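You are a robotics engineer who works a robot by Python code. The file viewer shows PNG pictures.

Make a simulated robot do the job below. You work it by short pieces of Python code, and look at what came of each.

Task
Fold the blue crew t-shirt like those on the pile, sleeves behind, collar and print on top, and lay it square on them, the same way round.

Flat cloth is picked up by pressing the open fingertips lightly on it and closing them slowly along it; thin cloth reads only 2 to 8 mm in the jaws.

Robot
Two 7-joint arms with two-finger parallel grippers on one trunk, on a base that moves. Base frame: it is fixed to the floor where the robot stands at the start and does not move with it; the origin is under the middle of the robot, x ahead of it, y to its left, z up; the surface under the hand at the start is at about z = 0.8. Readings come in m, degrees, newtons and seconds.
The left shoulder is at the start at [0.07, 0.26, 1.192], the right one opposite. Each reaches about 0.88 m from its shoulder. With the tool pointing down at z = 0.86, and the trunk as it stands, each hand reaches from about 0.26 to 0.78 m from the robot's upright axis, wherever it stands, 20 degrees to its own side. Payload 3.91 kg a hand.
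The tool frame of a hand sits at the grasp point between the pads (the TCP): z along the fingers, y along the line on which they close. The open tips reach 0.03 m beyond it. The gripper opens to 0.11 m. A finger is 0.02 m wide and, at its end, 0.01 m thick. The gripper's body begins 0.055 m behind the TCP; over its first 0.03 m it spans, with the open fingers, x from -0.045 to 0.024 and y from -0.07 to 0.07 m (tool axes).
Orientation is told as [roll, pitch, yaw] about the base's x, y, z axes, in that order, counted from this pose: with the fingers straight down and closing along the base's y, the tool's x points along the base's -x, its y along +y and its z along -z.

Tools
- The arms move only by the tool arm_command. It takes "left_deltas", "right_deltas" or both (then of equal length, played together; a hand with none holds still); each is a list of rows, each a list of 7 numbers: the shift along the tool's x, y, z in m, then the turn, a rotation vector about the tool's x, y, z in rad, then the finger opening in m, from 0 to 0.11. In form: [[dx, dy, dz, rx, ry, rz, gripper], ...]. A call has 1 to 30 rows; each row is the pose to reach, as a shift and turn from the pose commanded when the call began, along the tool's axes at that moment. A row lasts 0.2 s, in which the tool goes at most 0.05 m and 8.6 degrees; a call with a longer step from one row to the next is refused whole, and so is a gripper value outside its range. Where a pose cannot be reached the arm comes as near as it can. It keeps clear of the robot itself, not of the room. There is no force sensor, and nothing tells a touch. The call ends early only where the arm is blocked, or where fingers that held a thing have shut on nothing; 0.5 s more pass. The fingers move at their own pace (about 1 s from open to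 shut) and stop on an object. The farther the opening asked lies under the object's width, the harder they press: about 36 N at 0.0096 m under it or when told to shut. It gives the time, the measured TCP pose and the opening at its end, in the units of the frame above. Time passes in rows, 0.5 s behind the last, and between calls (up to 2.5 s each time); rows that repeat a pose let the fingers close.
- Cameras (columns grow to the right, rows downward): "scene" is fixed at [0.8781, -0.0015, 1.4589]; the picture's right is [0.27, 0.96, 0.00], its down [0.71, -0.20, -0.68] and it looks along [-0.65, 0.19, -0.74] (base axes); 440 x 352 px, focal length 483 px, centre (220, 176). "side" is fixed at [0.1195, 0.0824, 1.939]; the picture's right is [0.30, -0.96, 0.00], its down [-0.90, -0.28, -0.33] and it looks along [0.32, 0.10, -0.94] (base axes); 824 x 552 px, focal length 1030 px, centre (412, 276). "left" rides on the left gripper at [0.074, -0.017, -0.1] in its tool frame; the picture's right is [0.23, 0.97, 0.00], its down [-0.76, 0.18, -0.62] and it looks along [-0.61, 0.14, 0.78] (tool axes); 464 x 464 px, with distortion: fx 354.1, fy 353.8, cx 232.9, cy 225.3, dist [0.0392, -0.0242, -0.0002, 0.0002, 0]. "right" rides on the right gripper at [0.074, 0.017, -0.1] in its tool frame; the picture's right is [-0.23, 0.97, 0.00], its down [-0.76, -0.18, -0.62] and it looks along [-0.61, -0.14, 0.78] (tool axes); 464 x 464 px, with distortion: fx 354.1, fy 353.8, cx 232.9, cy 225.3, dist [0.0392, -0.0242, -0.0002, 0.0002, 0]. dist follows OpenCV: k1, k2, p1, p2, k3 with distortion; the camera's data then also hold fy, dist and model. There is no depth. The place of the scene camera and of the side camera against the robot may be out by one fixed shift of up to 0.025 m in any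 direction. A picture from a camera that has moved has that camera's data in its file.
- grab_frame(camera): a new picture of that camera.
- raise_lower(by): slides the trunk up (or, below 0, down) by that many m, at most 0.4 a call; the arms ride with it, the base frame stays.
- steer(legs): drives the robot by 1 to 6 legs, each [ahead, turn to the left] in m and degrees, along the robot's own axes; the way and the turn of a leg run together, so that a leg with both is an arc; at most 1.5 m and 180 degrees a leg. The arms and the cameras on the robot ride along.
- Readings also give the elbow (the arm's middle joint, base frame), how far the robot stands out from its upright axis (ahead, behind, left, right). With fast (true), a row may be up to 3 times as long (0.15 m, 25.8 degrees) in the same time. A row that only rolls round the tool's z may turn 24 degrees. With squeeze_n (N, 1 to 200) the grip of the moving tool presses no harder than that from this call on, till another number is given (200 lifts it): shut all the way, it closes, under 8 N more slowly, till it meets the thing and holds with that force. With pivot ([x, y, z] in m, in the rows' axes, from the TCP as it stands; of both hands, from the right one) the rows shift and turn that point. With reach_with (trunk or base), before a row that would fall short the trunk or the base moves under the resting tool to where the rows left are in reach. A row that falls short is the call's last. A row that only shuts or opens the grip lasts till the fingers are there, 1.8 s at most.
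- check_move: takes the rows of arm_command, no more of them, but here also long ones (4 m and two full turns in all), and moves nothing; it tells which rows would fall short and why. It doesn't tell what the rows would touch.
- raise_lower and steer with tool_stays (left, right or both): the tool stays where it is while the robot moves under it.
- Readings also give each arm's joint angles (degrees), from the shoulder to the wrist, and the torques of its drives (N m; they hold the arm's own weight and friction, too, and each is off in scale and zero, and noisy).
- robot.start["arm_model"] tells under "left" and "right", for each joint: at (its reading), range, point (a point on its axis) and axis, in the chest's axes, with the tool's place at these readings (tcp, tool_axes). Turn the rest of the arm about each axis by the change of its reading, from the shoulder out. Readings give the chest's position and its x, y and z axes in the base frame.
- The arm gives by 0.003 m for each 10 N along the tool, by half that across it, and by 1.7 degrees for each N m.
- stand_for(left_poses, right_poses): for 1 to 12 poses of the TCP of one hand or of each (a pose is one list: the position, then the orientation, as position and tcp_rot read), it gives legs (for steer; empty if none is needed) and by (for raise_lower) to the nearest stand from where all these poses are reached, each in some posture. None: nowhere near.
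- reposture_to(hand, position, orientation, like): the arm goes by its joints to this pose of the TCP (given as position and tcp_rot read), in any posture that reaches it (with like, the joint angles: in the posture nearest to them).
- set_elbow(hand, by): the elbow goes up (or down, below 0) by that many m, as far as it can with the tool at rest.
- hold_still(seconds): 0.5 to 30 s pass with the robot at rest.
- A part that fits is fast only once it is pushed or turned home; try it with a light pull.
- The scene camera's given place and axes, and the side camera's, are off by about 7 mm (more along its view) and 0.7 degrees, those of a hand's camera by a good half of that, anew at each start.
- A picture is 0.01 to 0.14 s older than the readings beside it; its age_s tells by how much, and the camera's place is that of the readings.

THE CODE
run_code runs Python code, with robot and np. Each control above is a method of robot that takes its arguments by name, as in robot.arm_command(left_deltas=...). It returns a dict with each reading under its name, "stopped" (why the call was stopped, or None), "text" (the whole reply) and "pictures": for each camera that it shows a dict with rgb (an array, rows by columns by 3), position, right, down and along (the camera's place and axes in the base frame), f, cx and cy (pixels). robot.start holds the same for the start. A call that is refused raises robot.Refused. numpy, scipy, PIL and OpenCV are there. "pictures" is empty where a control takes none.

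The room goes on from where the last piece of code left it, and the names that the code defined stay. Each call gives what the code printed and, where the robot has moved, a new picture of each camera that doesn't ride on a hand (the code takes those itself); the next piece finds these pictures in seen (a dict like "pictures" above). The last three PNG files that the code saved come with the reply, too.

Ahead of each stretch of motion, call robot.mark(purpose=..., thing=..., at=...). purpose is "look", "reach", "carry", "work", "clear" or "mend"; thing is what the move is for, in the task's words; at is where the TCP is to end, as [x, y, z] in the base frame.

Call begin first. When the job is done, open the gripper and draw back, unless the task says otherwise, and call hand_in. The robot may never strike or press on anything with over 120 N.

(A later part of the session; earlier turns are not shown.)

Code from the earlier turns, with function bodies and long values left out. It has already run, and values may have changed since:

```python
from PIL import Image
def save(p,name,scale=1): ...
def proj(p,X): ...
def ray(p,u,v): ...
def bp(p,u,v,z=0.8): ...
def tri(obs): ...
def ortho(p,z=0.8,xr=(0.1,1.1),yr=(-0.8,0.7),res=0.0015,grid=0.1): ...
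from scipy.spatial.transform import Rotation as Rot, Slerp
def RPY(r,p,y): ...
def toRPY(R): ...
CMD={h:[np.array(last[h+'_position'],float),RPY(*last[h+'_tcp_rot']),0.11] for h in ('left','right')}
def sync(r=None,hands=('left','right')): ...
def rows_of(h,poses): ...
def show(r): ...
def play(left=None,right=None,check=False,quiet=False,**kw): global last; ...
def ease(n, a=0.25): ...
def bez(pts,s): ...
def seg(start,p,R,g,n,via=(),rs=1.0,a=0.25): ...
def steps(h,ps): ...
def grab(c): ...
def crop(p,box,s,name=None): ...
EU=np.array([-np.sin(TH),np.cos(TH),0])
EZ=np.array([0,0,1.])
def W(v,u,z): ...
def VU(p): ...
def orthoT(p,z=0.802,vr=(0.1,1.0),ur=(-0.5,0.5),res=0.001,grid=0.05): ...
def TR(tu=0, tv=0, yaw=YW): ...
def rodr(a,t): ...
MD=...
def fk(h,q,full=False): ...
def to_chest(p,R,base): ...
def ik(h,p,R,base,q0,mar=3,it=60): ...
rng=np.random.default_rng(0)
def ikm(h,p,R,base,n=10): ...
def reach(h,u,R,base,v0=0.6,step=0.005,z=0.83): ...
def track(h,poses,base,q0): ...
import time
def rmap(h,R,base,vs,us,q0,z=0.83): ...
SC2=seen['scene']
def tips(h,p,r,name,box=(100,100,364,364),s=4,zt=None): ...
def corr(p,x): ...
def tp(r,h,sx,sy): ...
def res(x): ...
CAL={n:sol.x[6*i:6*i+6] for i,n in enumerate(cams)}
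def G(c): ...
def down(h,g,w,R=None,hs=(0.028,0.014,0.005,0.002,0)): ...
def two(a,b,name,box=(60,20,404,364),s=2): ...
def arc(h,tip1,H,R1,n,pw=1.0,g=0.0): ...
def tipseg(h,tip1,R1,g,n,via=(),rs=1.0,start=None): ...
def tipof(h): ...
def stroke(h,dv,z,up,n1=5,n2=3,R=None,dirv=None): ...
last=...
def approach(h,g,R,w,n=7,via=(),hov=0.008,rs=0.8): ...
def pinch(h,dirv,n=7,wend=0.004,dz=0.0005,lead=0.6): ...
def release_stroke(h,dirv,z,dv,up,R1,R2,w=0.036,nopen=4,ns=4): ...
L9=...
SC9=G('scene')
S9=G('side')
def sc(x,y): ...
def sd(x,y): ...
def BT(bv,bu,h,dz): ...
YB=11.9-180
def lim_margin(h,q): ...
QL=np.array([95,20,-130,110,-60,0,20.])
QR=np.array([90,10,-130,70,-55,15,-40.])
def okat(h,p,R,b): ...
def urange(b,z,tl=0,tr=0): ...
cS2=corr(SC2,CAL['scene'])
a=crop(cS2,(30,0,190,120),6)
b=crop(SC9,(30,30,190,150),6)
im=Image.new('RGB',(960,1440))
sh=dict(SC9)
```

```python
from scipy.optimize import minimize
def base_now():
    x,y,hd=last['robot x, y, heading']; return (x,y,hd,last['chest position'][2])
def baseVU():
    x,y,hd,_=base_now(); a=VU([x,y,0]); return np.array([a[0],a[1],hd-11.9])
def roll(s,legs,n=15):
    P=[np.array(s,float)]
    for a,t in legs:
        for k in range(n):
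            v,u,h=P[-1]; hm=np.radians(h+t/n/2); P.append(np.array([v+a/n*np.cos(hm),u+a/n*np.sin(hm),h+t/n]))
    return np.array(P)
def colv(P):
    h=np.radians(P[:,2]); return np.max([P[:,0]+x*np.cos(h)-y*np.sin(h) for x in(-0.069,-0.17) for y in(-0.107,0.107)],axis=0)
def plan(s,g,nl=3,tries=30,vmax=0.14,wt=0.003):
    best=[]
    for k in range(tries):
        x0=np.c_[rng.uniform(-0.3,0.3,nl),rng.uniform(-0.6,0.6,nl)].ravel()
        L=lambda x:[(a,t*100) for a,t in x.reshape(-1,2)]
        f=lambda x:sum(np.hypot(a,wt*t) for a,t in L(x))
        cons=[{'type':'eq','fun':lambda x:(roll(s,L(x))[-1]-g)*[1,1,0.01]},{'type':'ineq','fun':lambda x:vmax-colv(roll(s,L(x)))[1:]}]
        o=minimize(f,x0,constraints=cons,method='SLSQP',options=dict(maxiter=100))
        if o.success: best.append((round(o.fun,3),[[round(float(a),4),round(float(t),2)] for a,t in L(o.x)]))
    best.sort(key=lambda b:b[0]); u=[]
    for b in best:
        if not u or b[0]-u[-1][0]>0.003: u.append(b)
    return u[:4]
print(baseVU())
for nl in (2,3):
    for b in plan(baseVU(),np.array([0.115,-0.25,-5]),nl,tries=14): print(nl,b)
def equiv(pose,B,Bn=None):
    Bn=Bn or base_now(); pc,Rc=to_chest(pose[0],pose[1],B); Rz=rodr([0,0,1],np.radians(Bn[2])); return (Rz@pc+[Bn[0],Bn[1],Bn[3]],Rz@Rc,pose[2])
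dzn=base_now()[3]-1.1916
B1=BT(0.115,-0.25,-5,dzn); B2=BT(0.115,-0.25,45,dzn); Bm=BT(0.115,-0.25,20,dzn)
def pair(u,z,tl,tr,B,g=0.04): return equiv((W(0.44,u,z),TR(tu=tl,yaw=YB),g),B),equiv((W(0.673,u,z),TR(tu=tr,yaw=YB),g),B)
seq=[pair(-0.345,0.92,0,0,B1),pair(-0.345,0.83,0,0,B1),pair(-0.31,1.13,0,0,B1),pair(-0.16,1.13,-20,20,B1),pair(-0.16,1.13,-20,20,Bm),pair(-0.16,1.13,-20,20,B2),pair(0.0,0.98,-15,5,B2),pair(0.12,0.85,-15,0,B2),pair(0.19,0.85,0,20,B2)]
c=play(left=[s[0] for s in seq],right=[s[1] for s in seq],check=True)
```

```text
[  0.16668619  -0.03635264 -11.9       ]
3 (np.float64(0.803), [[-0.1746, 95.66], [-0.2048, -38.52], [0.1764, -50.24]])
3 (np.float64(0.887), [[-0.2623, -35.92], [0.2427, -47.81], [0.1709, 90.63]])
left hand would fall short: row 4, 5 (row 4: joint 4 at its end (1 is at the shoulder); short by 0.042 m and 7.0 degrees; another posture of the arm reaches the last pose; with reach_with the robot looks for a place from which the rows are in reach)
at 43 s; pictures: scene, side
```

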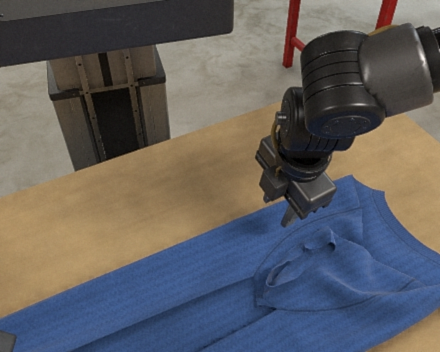

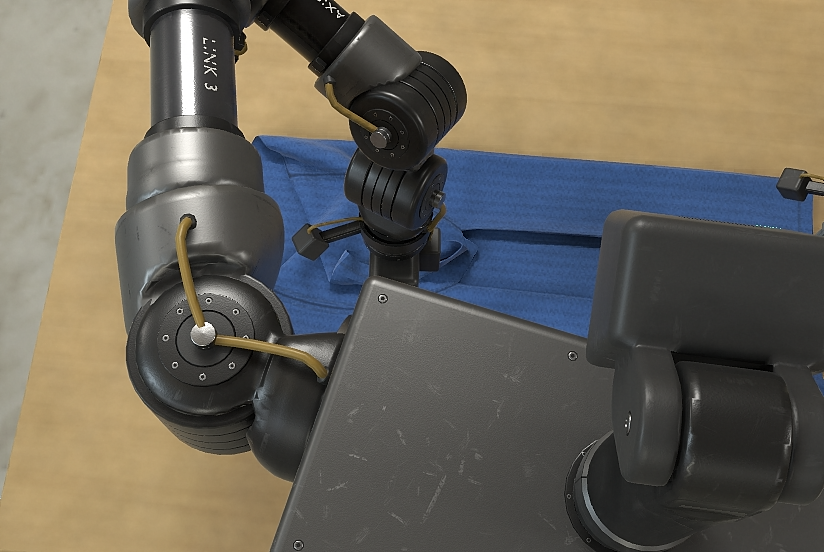

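```python
def feas(bv,bu,dz,h1,h2,ur,zr,tl,tr,ue,verbose=False,mar=4):
    L=[(-0.345,0.83,0,0,h1),(-0.32,1.0,0,0,h1),(-0.29,zr,tl/2,tr/2,h1),(ur,zr,tl,tr,h1),(ur,zr,tl,tr,(2*h1+h2)/3),(ur,zr,tl,tr,(h1+2*h2)/3),(ur,zr,tl,tr,h2),((ur+ue)/2,0.98,-10,10,h2),(ue,0.85,-10,5,h2),(ue+0.07,0.85,0,20,h2)]
    ql,qr=QL,QR; E=[]
    for u,z,a,b_,h in L:
        B=BT(bv,bu,h,dz)
        ql,e1=ik('left',W(0.44,u,z),TR(tu=a,yaw=YB),B,ql,mar=mar,it=30); qr,e2=ik('right',W(0.673,u,z),TR(tu=b_,yaw=YB),B,qr,mar=mar,it=30)
        E.append((e1,e2))
        if verbose: print(u,z,h,round(e1,4),np.round(ql),round(e2,4),np.round(qr))
    return np.max(E)
t0=time.time(); out=[]
while time.time()-t0<40:
    x=(rng.uniform(0.06,0.12),rng.uniform(-0.32,-0.2),rng.choice([-0.06,-0.02,0.03,0.08]),rng.uniform(-12,8),rng.uniform(30,48),rng.uniform(-0.22,-0.1),1.11,rng.uniform(-30,0),rng.uniform(0,25),0.12)
    out.append((feas(*x),x))
out.sort(key=lambda a:a[0]); print(len(out))
for e,x in out[:20]: print(round(e,4),np.round(x,3))
```

```text
1243
0.0001 [  0.09   -0.256  -0.06    2.559  40.939  -0.12    1.11  -23.718  20.07
   0.12 ]
0.0001 [ 0.072 -0.227 -0.06  -1.473 35.674 -0.139  1.11  -6.213 21.966  0.12 ]
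0.0001 [ 6.7000e-02 -2.0400e-01 -2.0000e-02 -5.2920e+00  3.1850e+01 -1.4700e-01
  1.1100e+00 -1.6857e+01  2.3801e+01  1.2000e-01]
0.0002 [ 9.1000e-02 -2.6400e-01  3.0000e-02  3.9110e+00  4.1582e+01 -2.1000e-01
  1.1100e+00 -2.2520e+01  4.4560e+00  1.2000e-01]
0.0002 [ 0.095 -0.241 -0.06  -1.288 38.163 -0.182  1.11  -4.512 24.502  0.12 ]
0.0002 [ 7.1000e-02 -2.4200e-01 -2.0000e-02 -4.3580e+00  3.9627e+01 -1.3000e-01
  1.1100e+00 -1.5838e+01  2.3494e+01  1.2000e-01]
0.0002 [ 7.5000e-02 -2.1700e-01 -2.0000e-02 -1.0376e+01  3.3661e+01 -1.7200e-01
  1.1100e+00 -1.7271e+01  2.0852e+01  1.2000e-01]
0.0002 [ 8.1000e-02 -2.9000e-01 -2.0000e-02 -2.6630e+00  4.6692e+01 -1.9200e-01
  1.1100e+00 -2.7554e+01  2.3832e+01  1.2000e-01]
0.0002 [ 7.7000e-02 -2.4600e-01 -2.0000e-02  2.4260e+00  4.2064e+01 -1.1100e-01
  1.1100e+00 -1.6049e+01  1.7802e+01  1.2000e-01]
0.0002 [ 0.115 -0.304 -0.06   3.162 45.217 -0.159  1.11  -5.268 22.416  0.12 ]
0.0002 [ 7.9000e-02 -2.8200e-01 -2.0000e-02  5.3100e+00  4.4519e+01 -2.1300e-01
  1.1100e+00 -2.5132e+01  1.7196e+01  1.2000e-01]
0.0002 [  0.106  -0.278  -0.06   -0.368  44.636  -0.203   1.11  -27.557  11.465
   0.12 ]
0.0002 [  0.111  -0.204  -0.06   -7.992  30.647  -0.161   1.11  -19.741  17.638
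   0.12 ]
0.0002 [  0.079  -0.237  -0.06   -0.551  47.686  -0.192   1.11  -27.971   5.863
   0.12 ]
0.0002 [  0.106  -0.24   -0.06   -3.235  34.723  -0.213   1.11  -23.945  15.874
   0.12 ]
0.0002 [  0.104  -0.264  -0.06    4.044  42.076  -0.169   1.11  -23.05    7.869
   0.12 ]
0.0002 [  0.095  -0.232  -0.06   -6.049  37.746  -0.146   1.11  -19.051  23.49
   0.12 ]
0.0002 [  0.101  -0.262  -0.06   -6.59   39.256  -0.202   1.11  -20.427  20.337
   0.12 ]
0.0002 [  0.103  -0.255  -0.06   -8.372  36.321  -0.196   1.11  -11.571  20.538
   0.12 ]
0.0002 [  0.108  -0.27   -0.06   -1.076  40.241  -0.209   1.11  -12.023  15.83
   0.12 ]
at 43 s; pictures: none, as the robot has not moved
```

```python
print(feas(0.08,-0.25,-0.03,-3,42,-0.16,1.11,-18,15,0.12,verbose=True))
B1=BT(0.08,-0.25,-3,-0.03); B2=BT(0.08,-0.25,42,-0.03); Bm=BT(0.08,-0.25,20,-0.03)
seq=[pair(-0.345,0.92,0,0,B1),pair(-0.345,0.83,0,0,B1),pair(-0.30,1.11,-5,5,B1),pair(-0.16,1.11,-18,15,B1),pair(-0.16,1.11,-18,15,Bm),pair(-0.16,1.11,-18,15,B2),pair(0.0,0.98,-15,5,B2),pair(0.12,0.85,-10,5,B2),pair(0.19,0.85,0,20,B2)]
c=play(left=[s[0] for s in seq],right=[s[1] for s in seq],check=True)
for b in plan(baseVU(),np.array([0.08,-0.25,-3]),3,tries=25,vmax=0.135): print(b)
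for b in plan(baseVU(),np.array([0.08,-0.25,-3]),2,tries=15,vmax=0.135): print(b)
```

```text
-0.345 0.83 -3 0.0001 [  99.  -16. -114.  102.  -63.    3.   30.] 0.0001 [  96.   -1. -121.   67.  -63.   17.  -23.]
-0.32 1.0 -3 0.0001 [117.  -8. -98. 111. -69.  21.  34.] 0.0002 [ 113.   -3. -116.   67.  -74.   32.  -24.]
-0.29 1.11 -3 0.0 [126.   6. -87. 117. -69.  29.  34.] 0.0002 [ 122.   -6. -114.   57.  -77.   45.  -29.]
-0.16 1.11 -3 0.0002 [123.  32. -83. 136. -66.  29.  30.] 0.0002 [ 125.  -19. -128.   51.  -45.   60.   -3.]
-0.16 1.11 12.0 0.0 [120.  17. -85. 121. -65.  28.  16.] 0.0 [ 127.    5. -121.   76.  -54.   43.    2.]
-0.16 1.11 27.0 0.0 [121.   1. -86. 106. -64.  32.   1.] 0.0001 [ 131.   27. -121.   95.  -59.   34.    9.]
-0.16 1.11 42 0.0 [123. -14. -88.  91. -61.  38. -12.] 0.0001 [ 141.   48. -126.  111.  -67.   29.   14.]
-0.020000000000000004 0.98 42 0.0 [ 113.   -5. -104.   98.  -61.   25.  -25.] 0.0 [ 118.   27. -126.   94.  -56.   21.   19.]
0.12 0.85 42 0.0001 [ 100.    4. -120.   88.  -54.   19.  -47.] 0.0001 [  97.   -2. -135.   47.  -52.   34.   11.]
0.19 0.85 42 0.0001 [ 103.    4. -125.   84.  -57.   16.  -52.] 0.0 [  93.   -2. -129.   41.  -41.   29.   12.]
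0.0001974151995156343
every row is in reach
(np.float64(0.758), [[-0.171, 92.67], [-0.2002, -29.61], [0.1366, -54.16]])
(np.float64(0.936), [[-0.2743, -47.58], [0.2876, -38.88], [0.1342, 95.36]])
(np.float64(0.946), [[-0.2817, -16.72], [0.2349, -73.53], [0.1596, 99.15]])
at 43 s; pictures: scene, side
```

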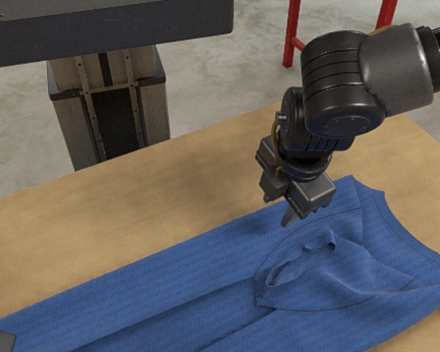

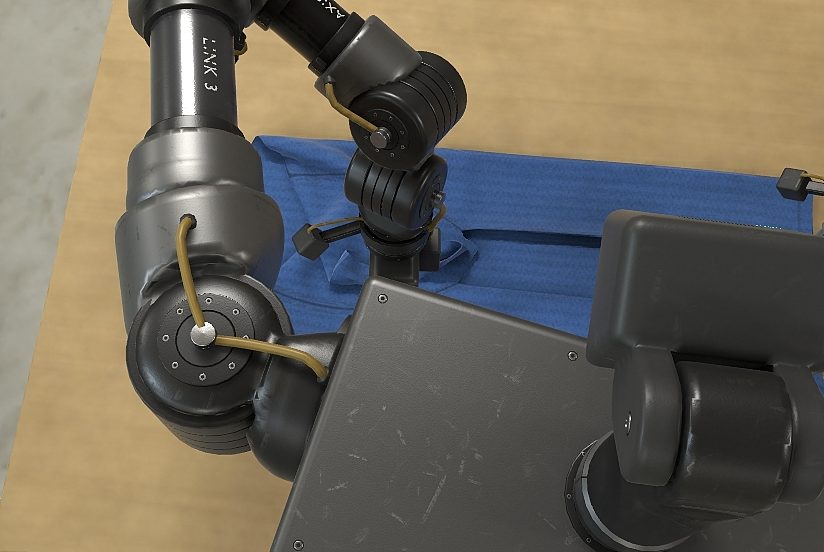

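```python
print('red frame foot',np.round(VU(bp(SC9,287,66,0.0)),2))
tl_,tr_=pair(-0.345,0.925,0,0,B1)
pl=seg(CMD['left'],tl_[0],tl_[1],0.04,17,via=[CMD['left'][0]+np.array([0.08,-0.08,0.09])],a=0.2)
pr=seg(CMD['right'],tr_[0],tr_[1],0.04,17,via=[CMD['right'][0]+np.array([0.08,0.0,0.12])],a=0.2)
print(steps('left',pl),steps('right',pr),tl_[0],tr_[0])
c=play(left=pl,right=pr,check=True)
if 'every row is in reach' in c['text']:
    robot.mark(purpose="reach",thing="hem of the blue t-shirt",at=list(map(float,W(0.44,-0.345,0.925))))
    r=play(left=pl,right=pr)
    last=robot.raise_lower(by=round(1.1616-last['chest position'][2],3)); sync(); show(last)
    orthoT(G('side')).save('b.png')
```

```text
red frame foot [-0.86  1.1   0.  ]
(np.float64(0.02507799765566464), np.float64(7.675772824244138)) (np.float64(0.020118757990688636), np.float64(7.27205882352943)) [ 0.53507855 -0.07722886  1.0353    ] [ 0.76775923 -0.06503458  1.0353    ]
every row is in reach
left [0.5344, -0.0773, 1.035] [0.2, 0.1, -177.0] w 0.0389 err [-0.7 -0.1 -0.3] q [110.0, -13.8, -105.2, 106.4, -65.3, 12.9, 33.5] tq [11.23, 3.39, 4.67, -0.71, -0.17, -0.1, -0.2] elb [0.581, 0.141, 1.387]
right [0.7676, -0.0645, 1.0342] [0.1, -0.1, -177.1] w 0.0389 err [-0.2  0.5 -1.1] q [105.5, 0.7, -117.5, 70.6, -69.1, 23.6, -22.5] tq [25.37, 2.77, 6.54, -3.28, 0.18, 0.06, -0.08] elb [0.608, -0.237, 1.359]
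t 47.2 stopped None base [0.1706, -0.0012, 0.0] chest [0.1696, -0.0001, 1.2721]
left [0.5345, -0.0771, 0.9249] [0.2, 0.1, -176.9] w 0.0389 err [0. 0. 0.] q [110.4, -13.9, -105.8, 106.4, -64.5, 13.1, 33.7] tq [11.28, 2.78, 4.34, -1.04, 0.04, -0.16, -0.21] elb [0.58, 0.14, 1.28]
right [0.7677, -0.0657, 0.9243] [0.1, -0.1, -177.0] w 0.0389 err [0. 0. 0.] q [105.4, 0.8, -117.5, 70.5, -69.2, 23.5, -22.7] tq [25.29, 1.92, 6.16, -3.26, 0.37, 0.06, -0.01] elb [0.608, -0.238, 1.249]
t 49.3 stopped None base [0.1706, -0.0012, 0.0] chest [0.1692, -0.0, 1.162]
at 49 s; pictures: scene, side, b.png
```

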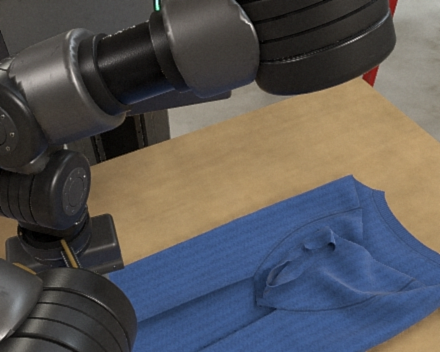

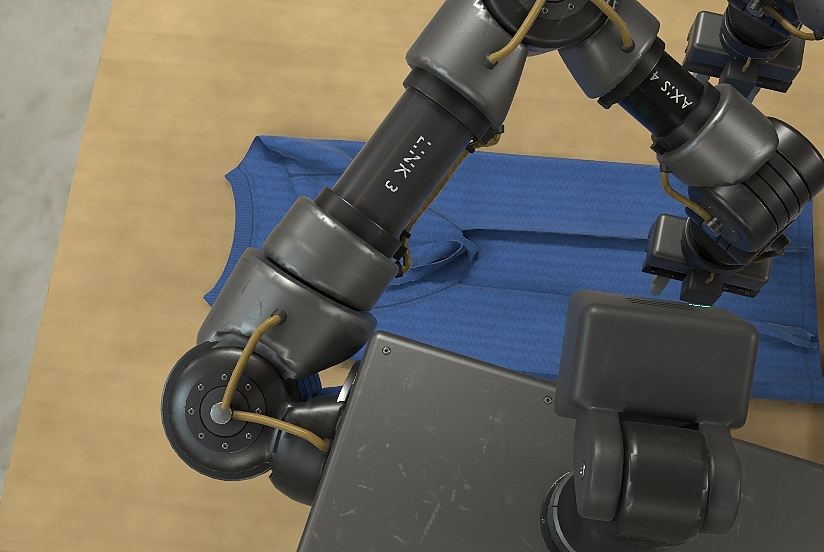

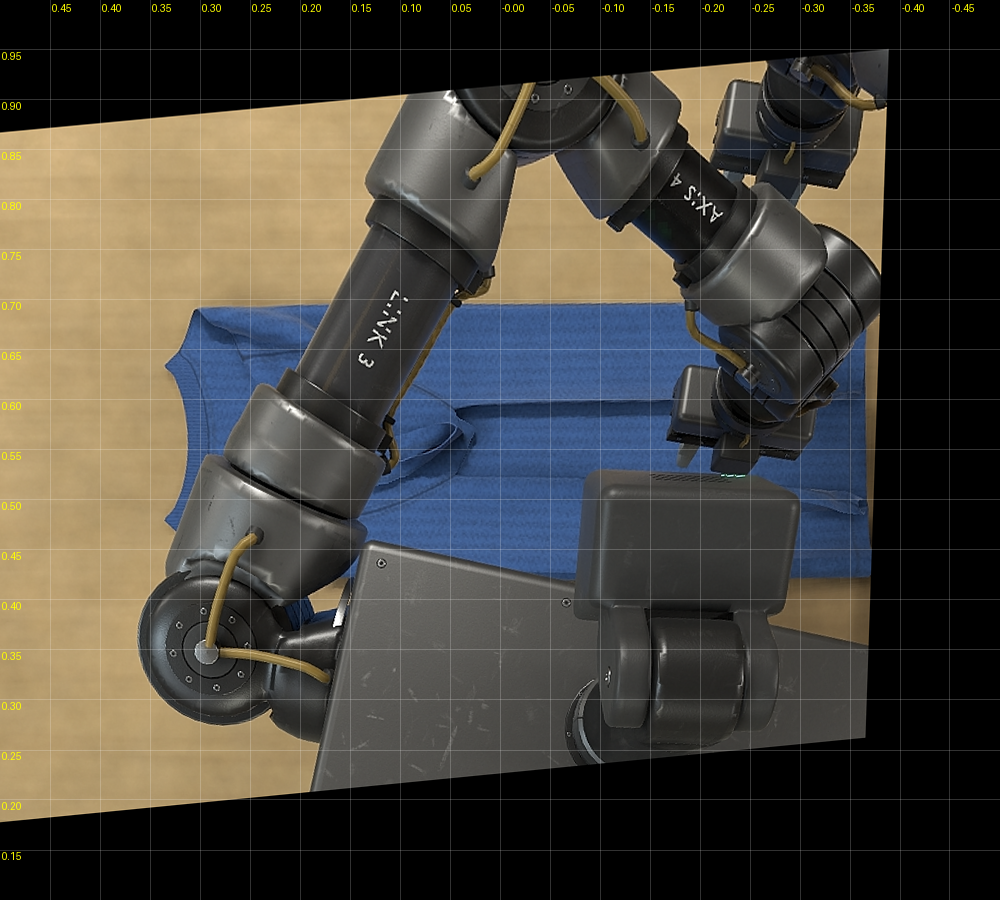

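```python
legs=[[-0.171, 92.67], [-0.2002, -29.61], [0.1366, -54.16]]
P=roll(baseVU(),legs); print(np.round(P[::5],3),colv(P).max())
robot.mark(purpose="reach",thing="hem of the blue t-shirt",at=list(map(float,W(0.44,-0.345,0.925))))
last=robot.steer(legs=legs); sync(); show(last); print(baseVU(),VU(last['left_position']),VU(last['right_position']))
L10=G('left');R10=G('right'); two(L10,R10,'a.png',box=(0,0,464,364)); S10=G('side'); orthoT(S10).save('b.png')
```

```text
[[ 1.6700e-01 -3.6000e-02 -1.1900e+01]
 [ 1.1000e-01 -4.0000e-02  1.8990e+01]
 [ 6.4000e-02 -7.2000e-02  4.9880e+01]
 [ 4.0000e-02 -1.2300e-01  8.0770e+01]
 [ 2.4000e-02 -1.8800e-01  7.0900e+01]
 [-3.0000e-03 -2.4800e-01  6.1030e+01]
 [-4.0000e-02 -3.0400e-01  5.1160e+01]
 [-7.0000e-03 -2.7300e-01  3.3107e+01]
 [ 3.5000e-02 -2.5500e-01  1.5053e+01]
 [ 8.0000e-02 -2.5000e-01 -3.0000e+00]] 0.13501459388681597
left [0.5021, -0.2439, 0.9243] [-0.2, -0.1, -167.6] w 0.0389 err [0. 0. 0.] q [110.4, -14.1, -105.8, 106.1, -64.7, 13.5, 33.5] tq [11.93, 4.02, 4.83, -0.64, -0.18, -0.09, -0.12] elb [0.511, -0.023, 1.279]
right [0.7304, -0.1936, 0.9236] [0.0, 0.0, -167.7] w 0.0389 err [0. 0. 0.] q [105.3, 0.9, -117.3, 70.6, -69.2, 23.2, -22.6] tq [26.29, 2.42, 6.33, -3.02, 0.28, 0.12, -0.04] elb [0.601, -0.39, 1.249]
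t 57.8 stopped None base [0.1324, -0.2245, 9.4] chest [0.1296, -0.227, 1.1621]
[ 0.08326175 -0.2469767  -2.5       ] [ 0.44101616 -0.34219346  0.9243    ] [ 0.67478183 -0.34005088  0.9236    ]
at 58 s; pictures: scene, side, a.png, b.png
```

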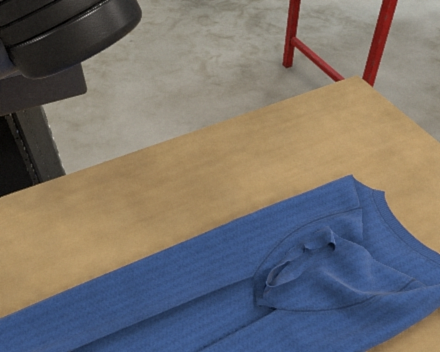

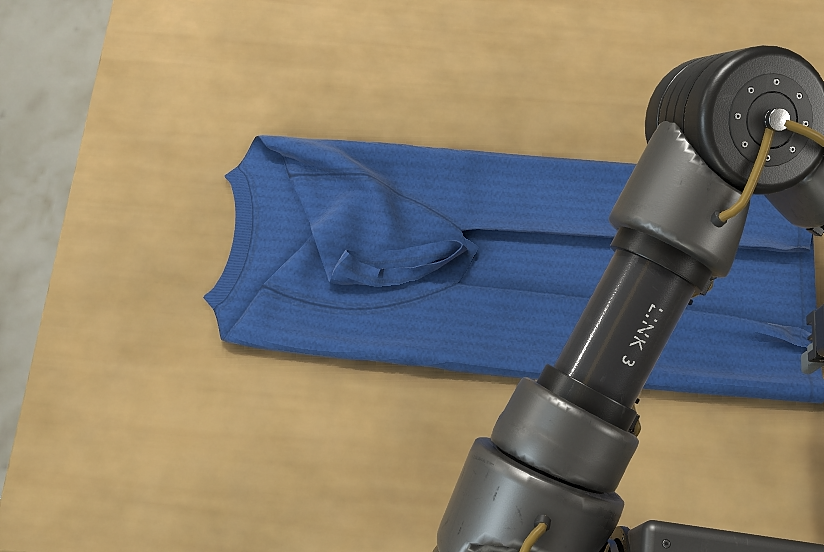

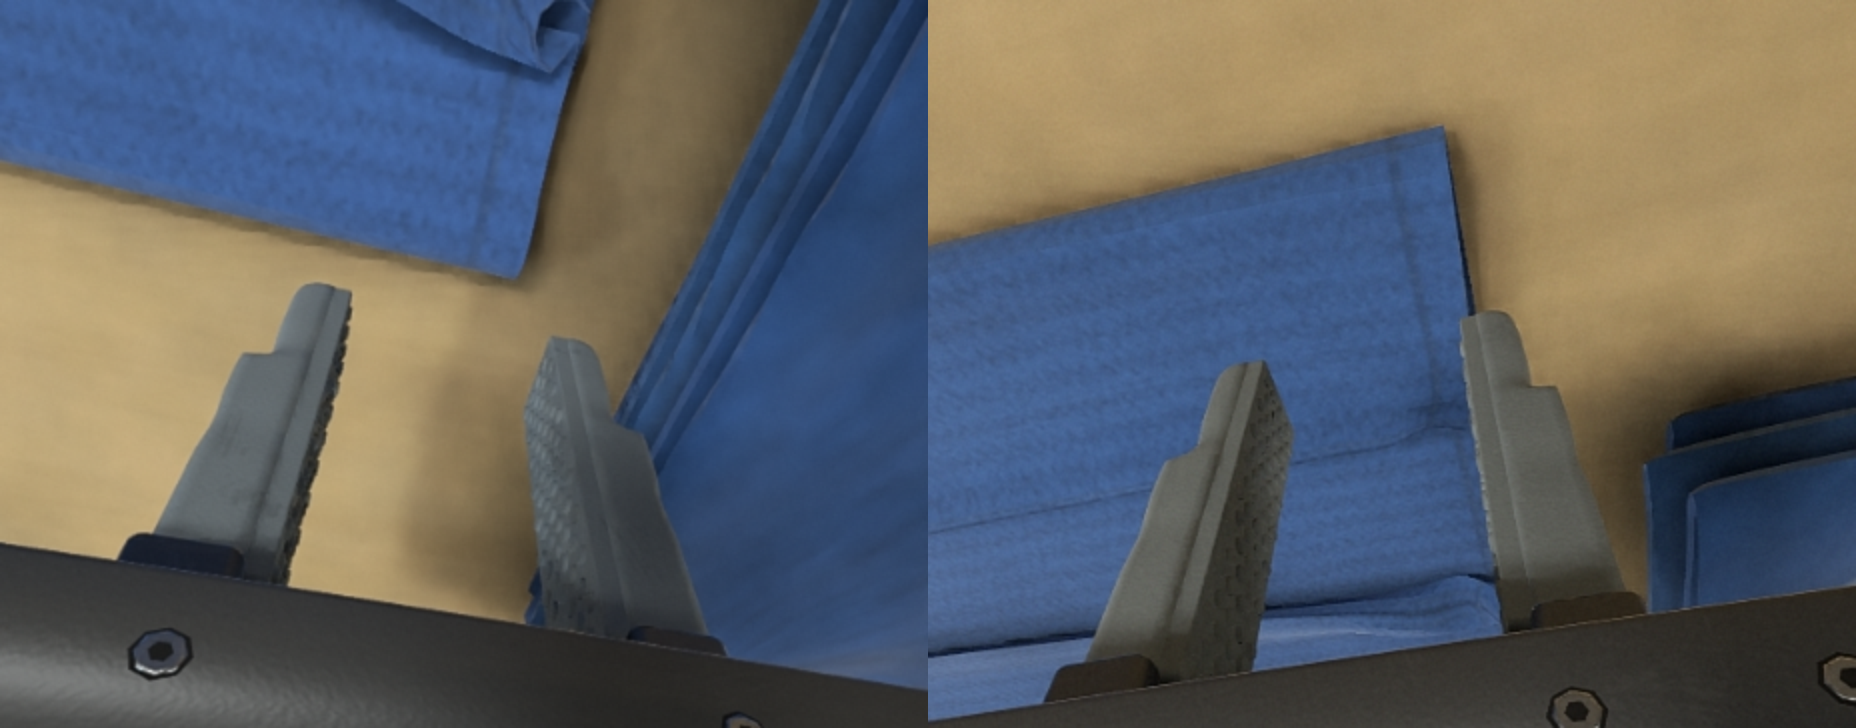

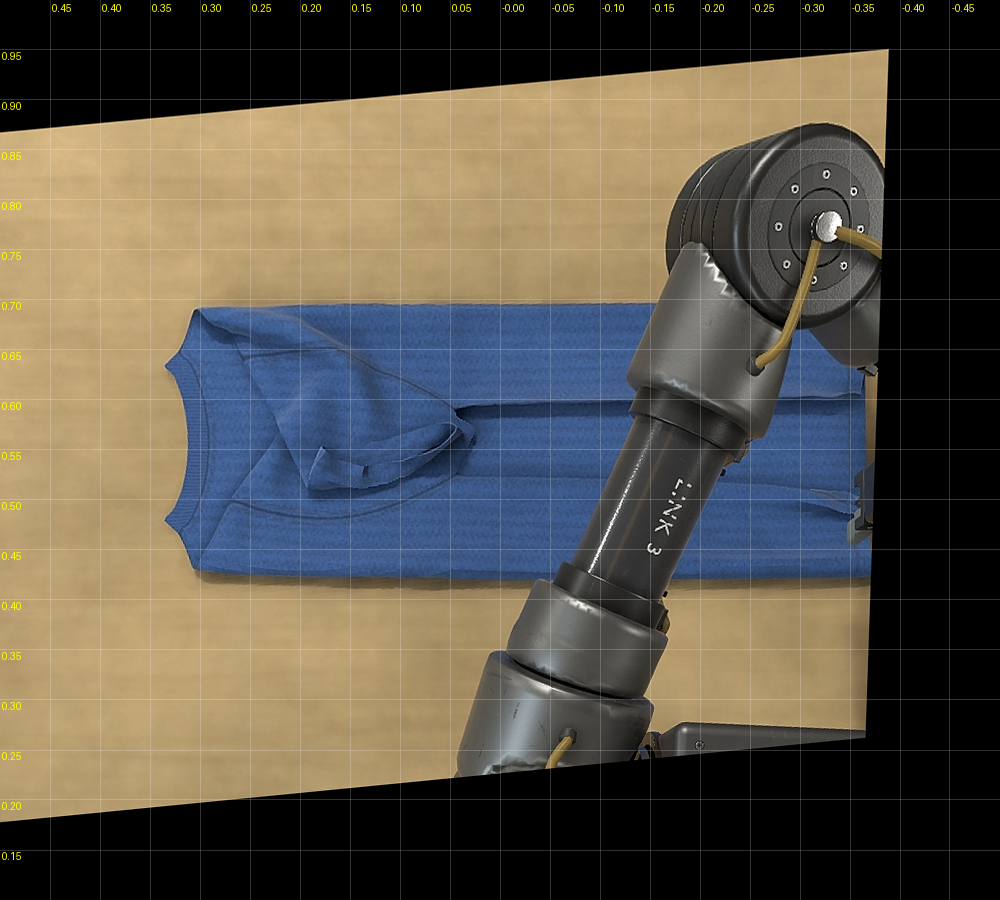

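```python
for n,p,uv in [('near corner',L10,(258,139)),('hem',L10,(280,50)),('side',L10,(0,80)),('far corner',R10,(257.5,63)),('hem',R10,(266,120)),('side',R10,(0,123))]:
    print(n,np.round(VU(bp(p,*uv,0.805)),4))
ul=VU(bp(L10,264,112,0.805))[1]; ur=VU(bp(R10,261,88,0.805))[1]; print(ul,ur)
```

```text
near corner [ 0.4218 -0.3677  0.805 ]
hem [ 0.4751 -0.3646  0.805 ]
side [ 0.4201 -0.2118  0.805 ]
far corner [ 0.6949 -0.3656  0.805 ]
hem [ 0.6615 -0.3648  0.805 ]
side [ 0.6957 -0.2046  0.805 ]
-0.3662528486521105 -0.3651472112743041
at 58 s; pictures: none, as the robot has not moved
```

```python
Rh=TR(tu=4,yaw=YB)
gl=W(0.441,-0.349,0.800)-Rh[:,2]*0.03; gr=W(0.674,-0.348,0.800)-Rh[:,2]*0.03
pl=approach('left',gl,Rh,0.04,5,hov=0.010); pr=approach('right',gr,Rh,0.04,5,hov=0.010)
c=play(left=pl,right=pr,check=True)
if 'every row is in reach' in c['text']:
    robot.mark(purpose="reach",thing="hem of the blue t-shirt",at=list(map(float,gl)))
    r=play(left=pl,right=pr)
    L8=G('left');R8=G('right'); two(L8,R8,'a.png')
```

```text
every row is in reach
left [0.5039, -0.252, 0.8326] [-4.3, -0.1, -168.0] w 0.0393 err [-0.   0.6  2.7] q [100.3, -21.1, -115.4, 96.5, -63.8, 8.6, 29.2] tq [10.31, 0.69, 3.87, 0.86, 0.16, -0.11, -0.12] elb [0.518, -0.063, 1.21]
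right [0.7311, -0.2026, 0.8327] [-4.0, 0.1, -168.1] w 0.0389 err [-0.6  1.   2.8] q [95.4, 4.1, -118.3, 70.0, -61.5, 15.9, -23.8] tq [23.78, 1.1, 5.85, -1.81, 0.45, 0.07, 0.01] elb [0.615, -0.41, 1.183]
t 59.7 stopped None base [0.1324, -0.2245, 9.4] chest [0.1283, -0.2266, 1.1623]
at 60 s; pictures: scene, side, a.png
```

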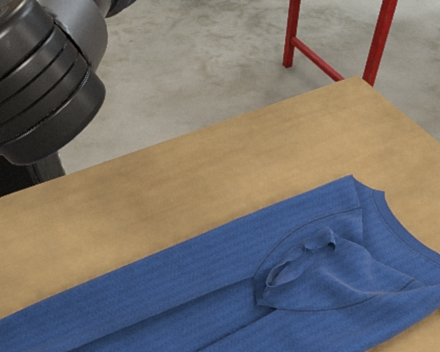

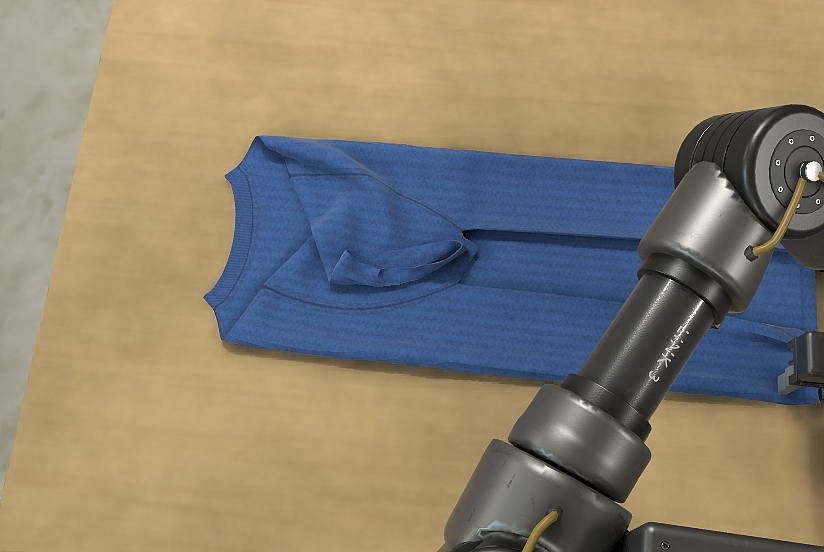

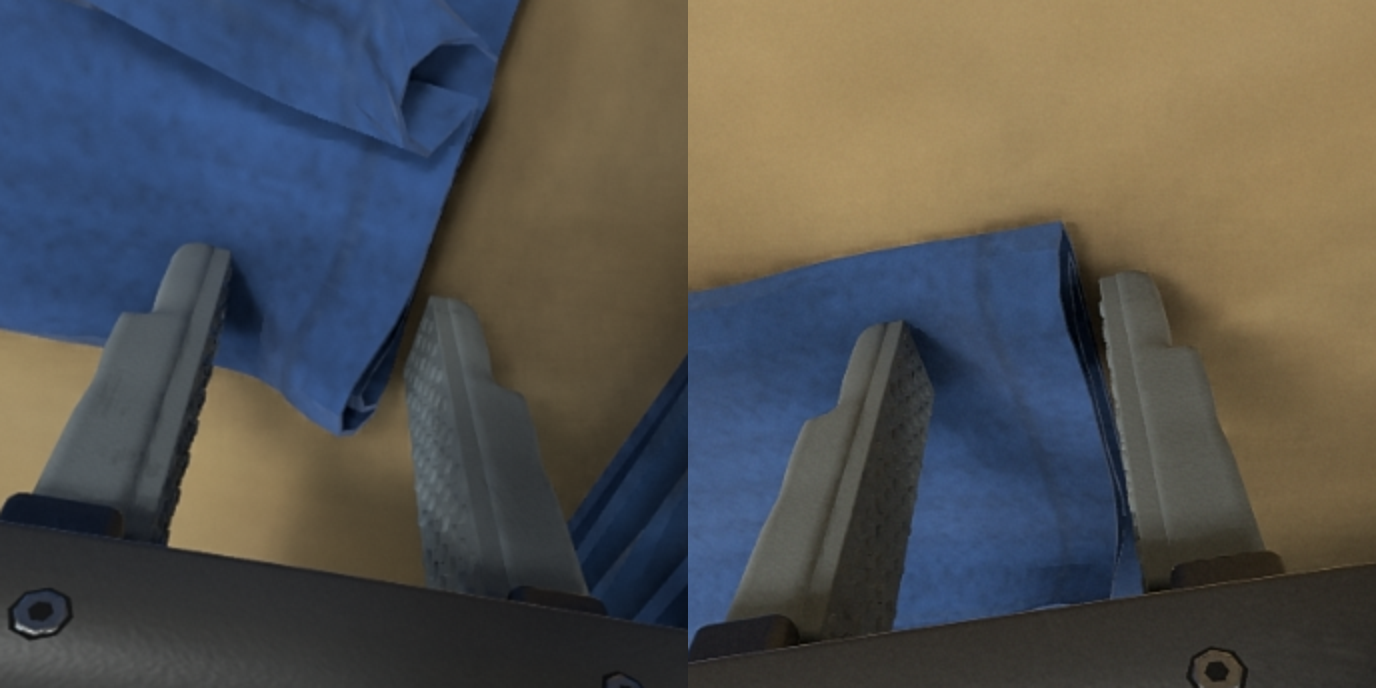

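```python
def pinch(h,dirv,n=7,wend=0.006,dz=0.0,R1=None):
    p,R,w=CMD[h]; out=[]; t=p+R[:,2]*0.03; sl=Slerp([0,1],Rot.from_matrix([R,R if R1 is None else R1]))
    for k in range(1,n+1):
        Rk=sl(k/n).as_matrix(); out.append((t+dirv*(w-wend)/2*k/n+EZ*dz*k/n-Rk[:,2]*0.03,Rk,w*(1-k/n)))
    return out
robot.mark(purpose="work",thing="pinch the hem of the blue t-shirt",at=list(map(float,gl+EU*0.017)))
r=play(left=pinch('left',EU),right=pinch('right',EU))
L8=G('left');R8=G('right'); two(L8,R8,'a.png')
```

```text
left [0.4999, -0.2376, 0.8336] [-4.0, 0.1, -168.2] w 0.0083 err [-0.5 -1.6  3.7] q [100.4, -18.8, -115.3, 100.2, -63.6, 6.8, 30.2] tq [9.19, 1.93, 2.22, 0.96, -0.55, 0.07, -0.2] elb [0.521, -0.049, 1.212]
right [0.7278, -0.1869, 0.8337] [-3.9, 0.0, -168.3] w 0.0046 err [-0.4  0.1  3.8] q [95.1, 1.7, -118.0, 68.0, -62.0, 16.5, -23.2] tq [22.07, -0.1, 5.86, -1.62, 0.72, 0.28, -0.02] elb [0.612, -0.394, 1.182]
t 61.6 stopped None base [0.1324, -0.2245, 9.4] chest [0.1282, -0.2273, 1.1621]
at 62 s; pictures: scene, side, a.png
```

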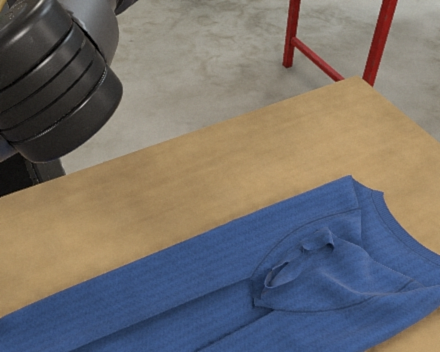

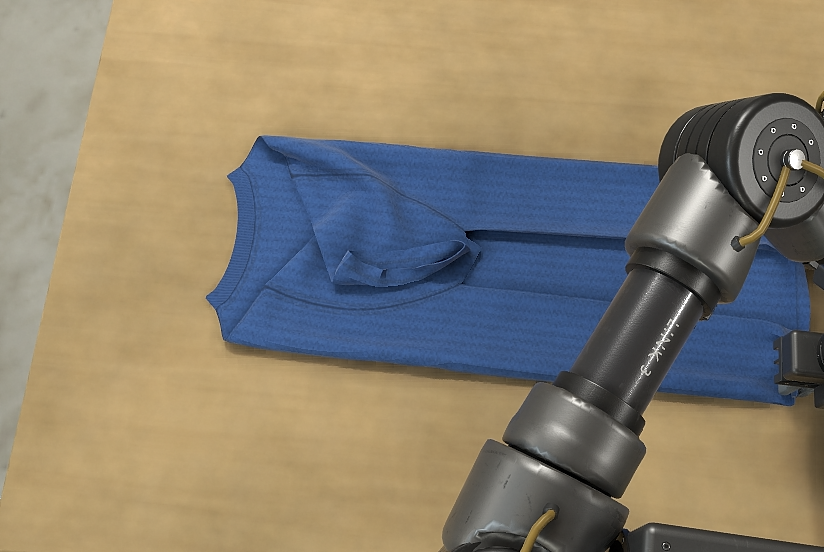

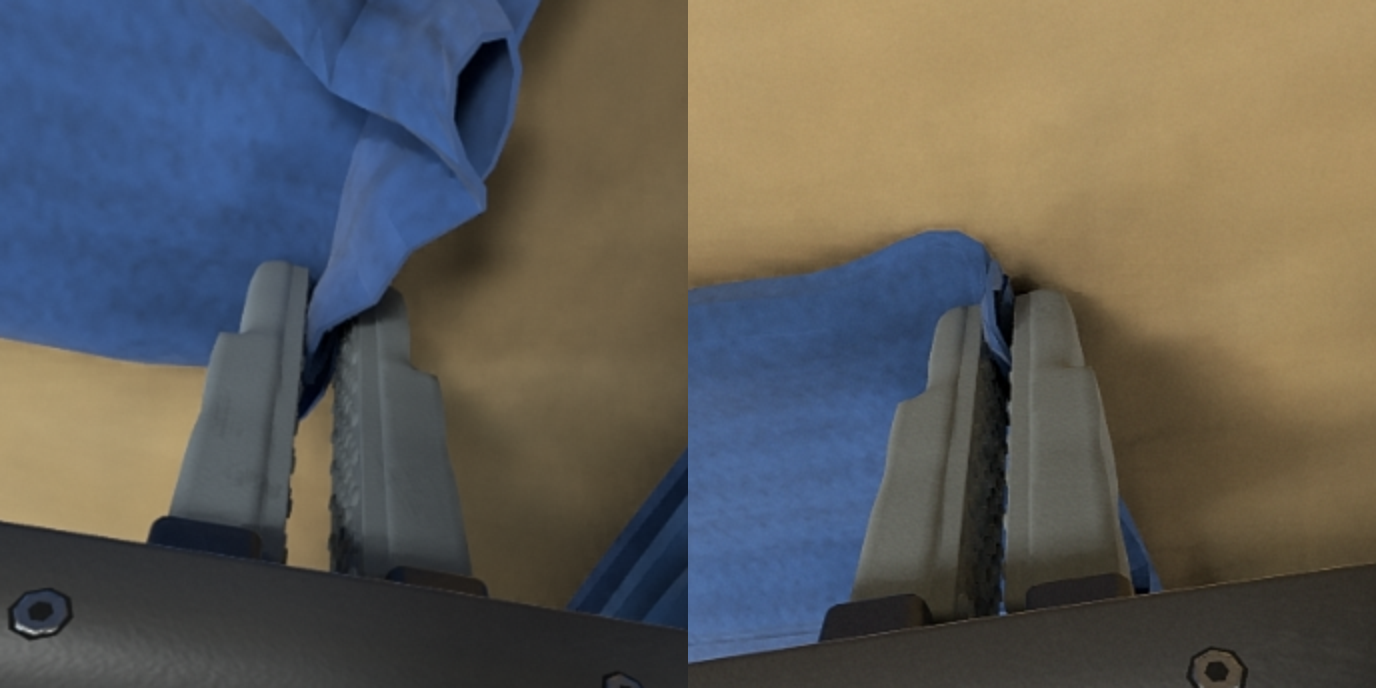

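```python
from scipy.interpolate import CubicSpline
def spline(h,pts,Rs,n,g=0.0,a=0.2,gs=None):
    # fingertip path through pts, orientation keyed at the same points
    P=np.array([tipof(h)]+list(pts)); d=np.r_[0,np.cumsum(np.linalg.norm(np.diff(P,axis=0),axis=1))]; d/=d[-1]
    cs=CubicSpline(d,P,bc_type='natural'); sl=Slerp(d,Rot.from_matrix([CMD[h][1]]+list(Rs))); out=[]
    for e in np.clip(ease(n,a),0,1):
        R=sl(e).as_matrix(); out.append((cs(e)-R[:,2]*0.03,R,g if gs is None else float(np.interp(e,d,[CMD[h][2]]+list(gs)))))
    return out
key=[(-0.331,0.90,0),(-0.325,1.02,0.1),(-0.305,1.10,0.3),(-0.24,1.112,0.7),(-0.16,1.085,1)]
pl=spline('left',[W(0.441,u,z) for u,z,f in key],[TR(tu=-18*f,yaw=YB) for u,z,f in key],20)
pr=spline('right',[W(0.674,u,z) for u,z,f in key],[TR(tu=4+11*f,yaw=YB) for u,z,f in key],20)
print(steps('left',pl),steps('right',pr)); print([np.round(VU(p[0]),3)[1:].tolist() for p in pl])
c=play(left=pl,right=pr,check=True)
if 'every row is in reach' in c['text']:
    robot.mark(purpose="work",thing="fold the blue t-shirt in half, hem to shoulders",at=list(map(float,pl[-1][0])))
    r=play(left=pl,right=pr)
    L8=G('left');R8=G('right'); two(L8,R8,'a.png',box=(0,0,464,364)); S11=G('side'); orthoT(S11).save('b.png')
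```

```text
(np.float64(0.032349624840753974), np.float64(3.0850510869054983)) (np.float64(0.0313224871395046), np.float64(1.8852881957580383))
[[-0.334, 0.834], [-0.334, 0.844], [-0.333, 0.862], [-0.333, 0.887], [-0.332, 0.915], [-0.33, 0.943], [-0.329, 0.97], [-0.327, 0.998], [-0.325, 1.027], [-0.324, 1.057], [-0.321, 1.088], [-0.313, 1.116], [-0.295, 1.134], [-0.266, 1.142], [-0.234, 1.141], [-0.204, 1.135], [-0.18, 1.127], [-0.164, 1.119], [-0.154, 1.115], [-0.151, 1.114]]
every row is in reach
left [0.462, -0.0558, 1.1133] [17.8, -0.1, -167.8] w 0.004 err [-0.6  0.8 -0.2] q [124.4, 33.2, -85.3, 135.8, -65.0, 29.6, 29.2] tq [8.96, -2.62, 4.04, -2.99, 0.4, -0.31, -0.21] elb [0.396, 0.265, 1.352]
right [0.6938, -0.0241, 1.1143] [-14.9, 0.0, -168.0] w 0.0046 err [-0.3  1.1  0.3] q [121.5, -19.4, -120.2, 43.1, -64.8, 56.5, -19.3] tq [23.44, 7.89, 3.85, -5.4, 0.71, 0.13, -0.06] elb [0.517, -0.273, 1.33]
t 66.1 stopped None base [0.1324, -0.2245, 9.4] chest [0.1293, -0.2264, 1.1614]
at 67 s; pictures: scene, side, a.png, b.png
```

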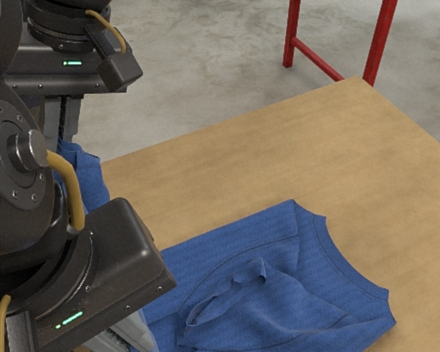

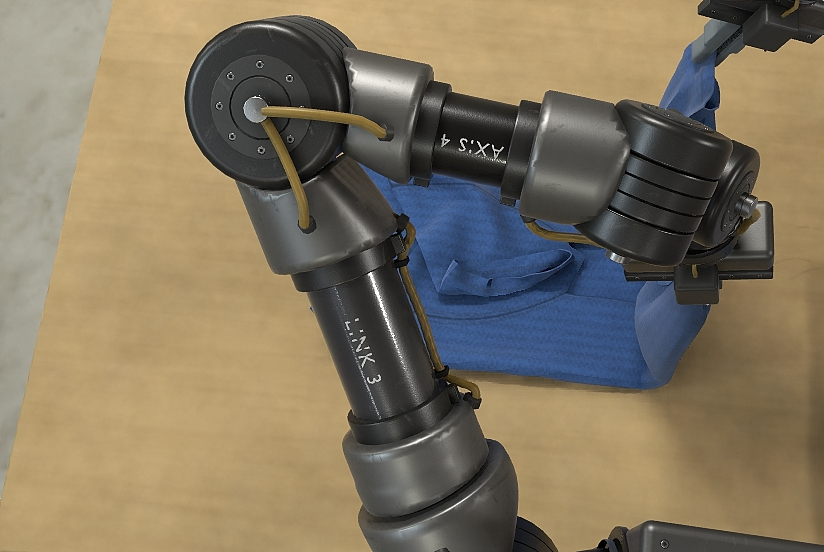

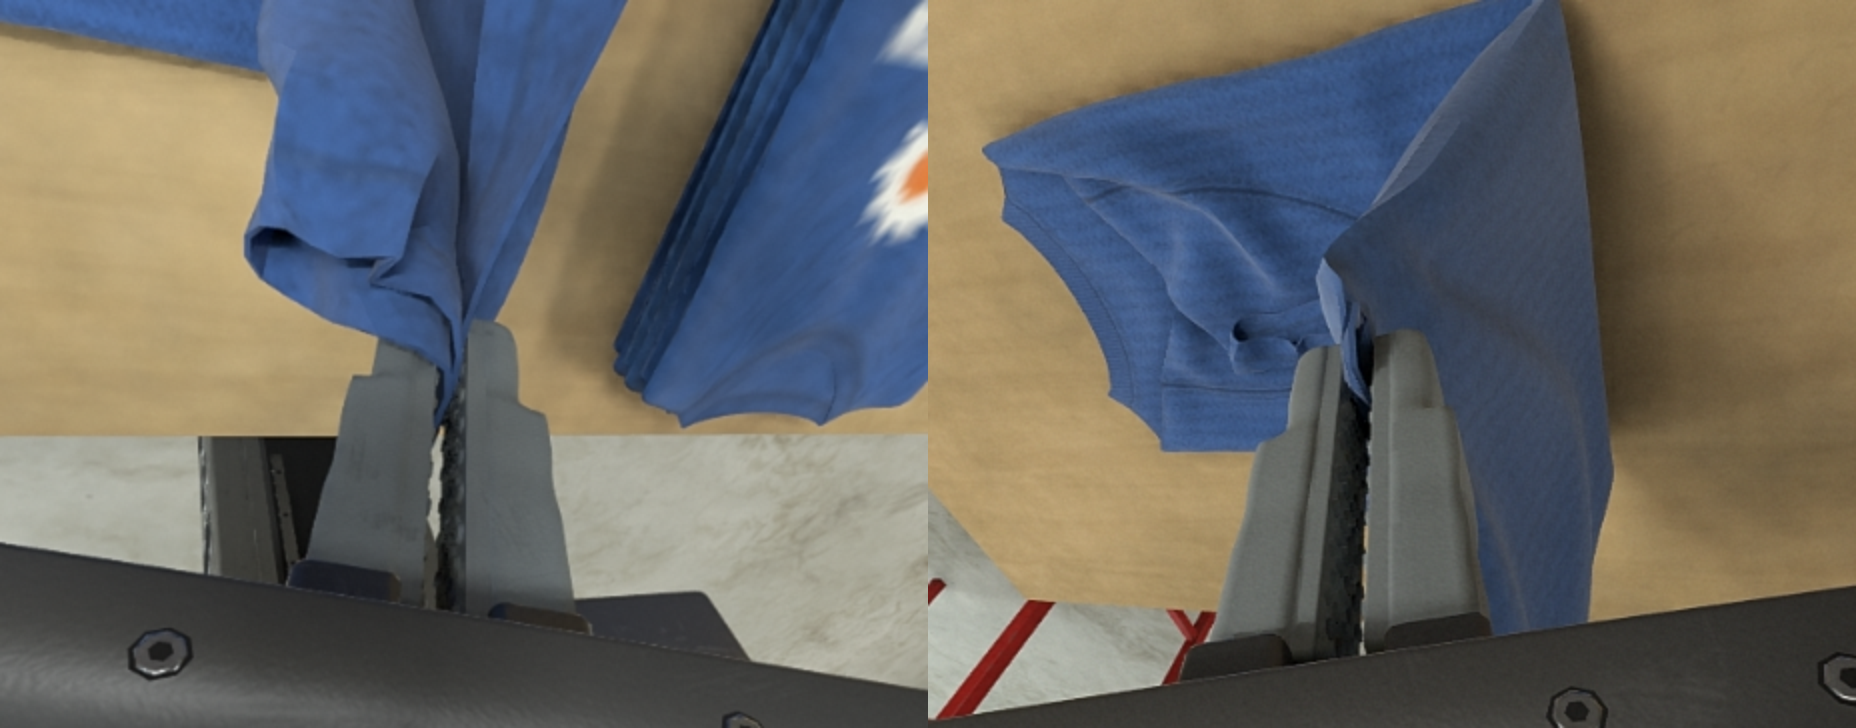

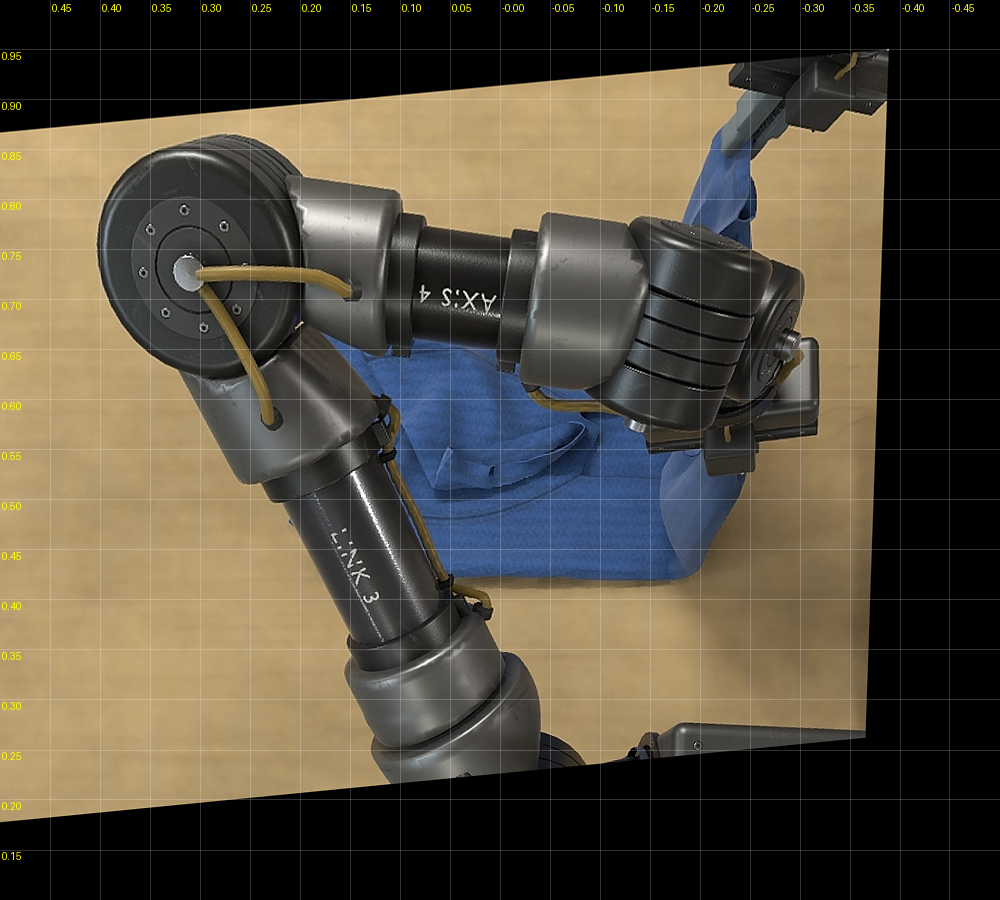

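```python
SC11=G('scene')
for n,p,uv in [('neck near',SC11,(326,216.5)),('neck far',SC11,(388,289)),('sh near',SC11,(294,199)),('sh far',SC11,(396,320)),('neck far R',R8,(37,110)),('neck near R',R8,(90,198))]: print(n,np.round(VU(bp(p,*uv,0.802)),4))
robot.mark(purpose="work",thing="fold the blue t-shirt in half, hem to shoulders",at=list(map(float,W(0.441,0.148,0.85))))
pre={h:(CMD[h][0].copy(),CMD[h][1].copy()) for h in CMD}
last=robot.steer(legs=[[0,44]],tool_stays='both'); show(last); sync(); print(baseVU(),VU(tipof('left')),VU(tipof('right')))
L8=G('left');R8=G('right'); two(L8,R8,'a.png',box=(0,0,464,364)); S11=G('side'); orthoT(S11).save('b.png')
```

```text
neck near [0.4823 0.2108 0.802 ]
neck far [0.6369 0.2123 0.802 ]
sh near [0.4252 0.1841 0.802 ]
sh far [0.6806 0.1894 0.802 ]
neck far R [0.6307 0.2108 0.802 ]
neck near R [0.4783 0.2099 0.802 ]
left [0.4631, -0.0568, 1.1132] [17.9, -0.1, -168.0] w 0.004 err [ 0.5 -0.2 -0.3] q [124.3, -12.3, -89.2, 92.2, -60.1, 38.6, -11.4] tq [9.98, 5.58, 5.41, -2.93, 0.59, -0.08, -0.26] elb [0.232, 0.159, 1.368]
right [0.6951, -0.0264, 1.1146] [-14.8, -0.2, -168.2] w 0.0046 err [ 1.  -1.2  0.6] q [127.6, 51.8, -102.9, 108.5, -83.6, 25.2, 10.2] tq [17.86, -5.44, 7.85, -3.38, 0.73, 0.12, -0.07] elb [0.728, -0.327, 1.315]
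t 74.8 stopped None base [0.1289, -0.2247, 52.9] chest [0.1297, -0.2264, 1.1629]
[ 0.07979573 -0.24645069 41.        ] [ 0.44140138 -0.16029324  1.08465221] [ 0.67462994 -0.16150163  1.08559548]
at 76 s; pictures: scene, side, a.png, b.png
```

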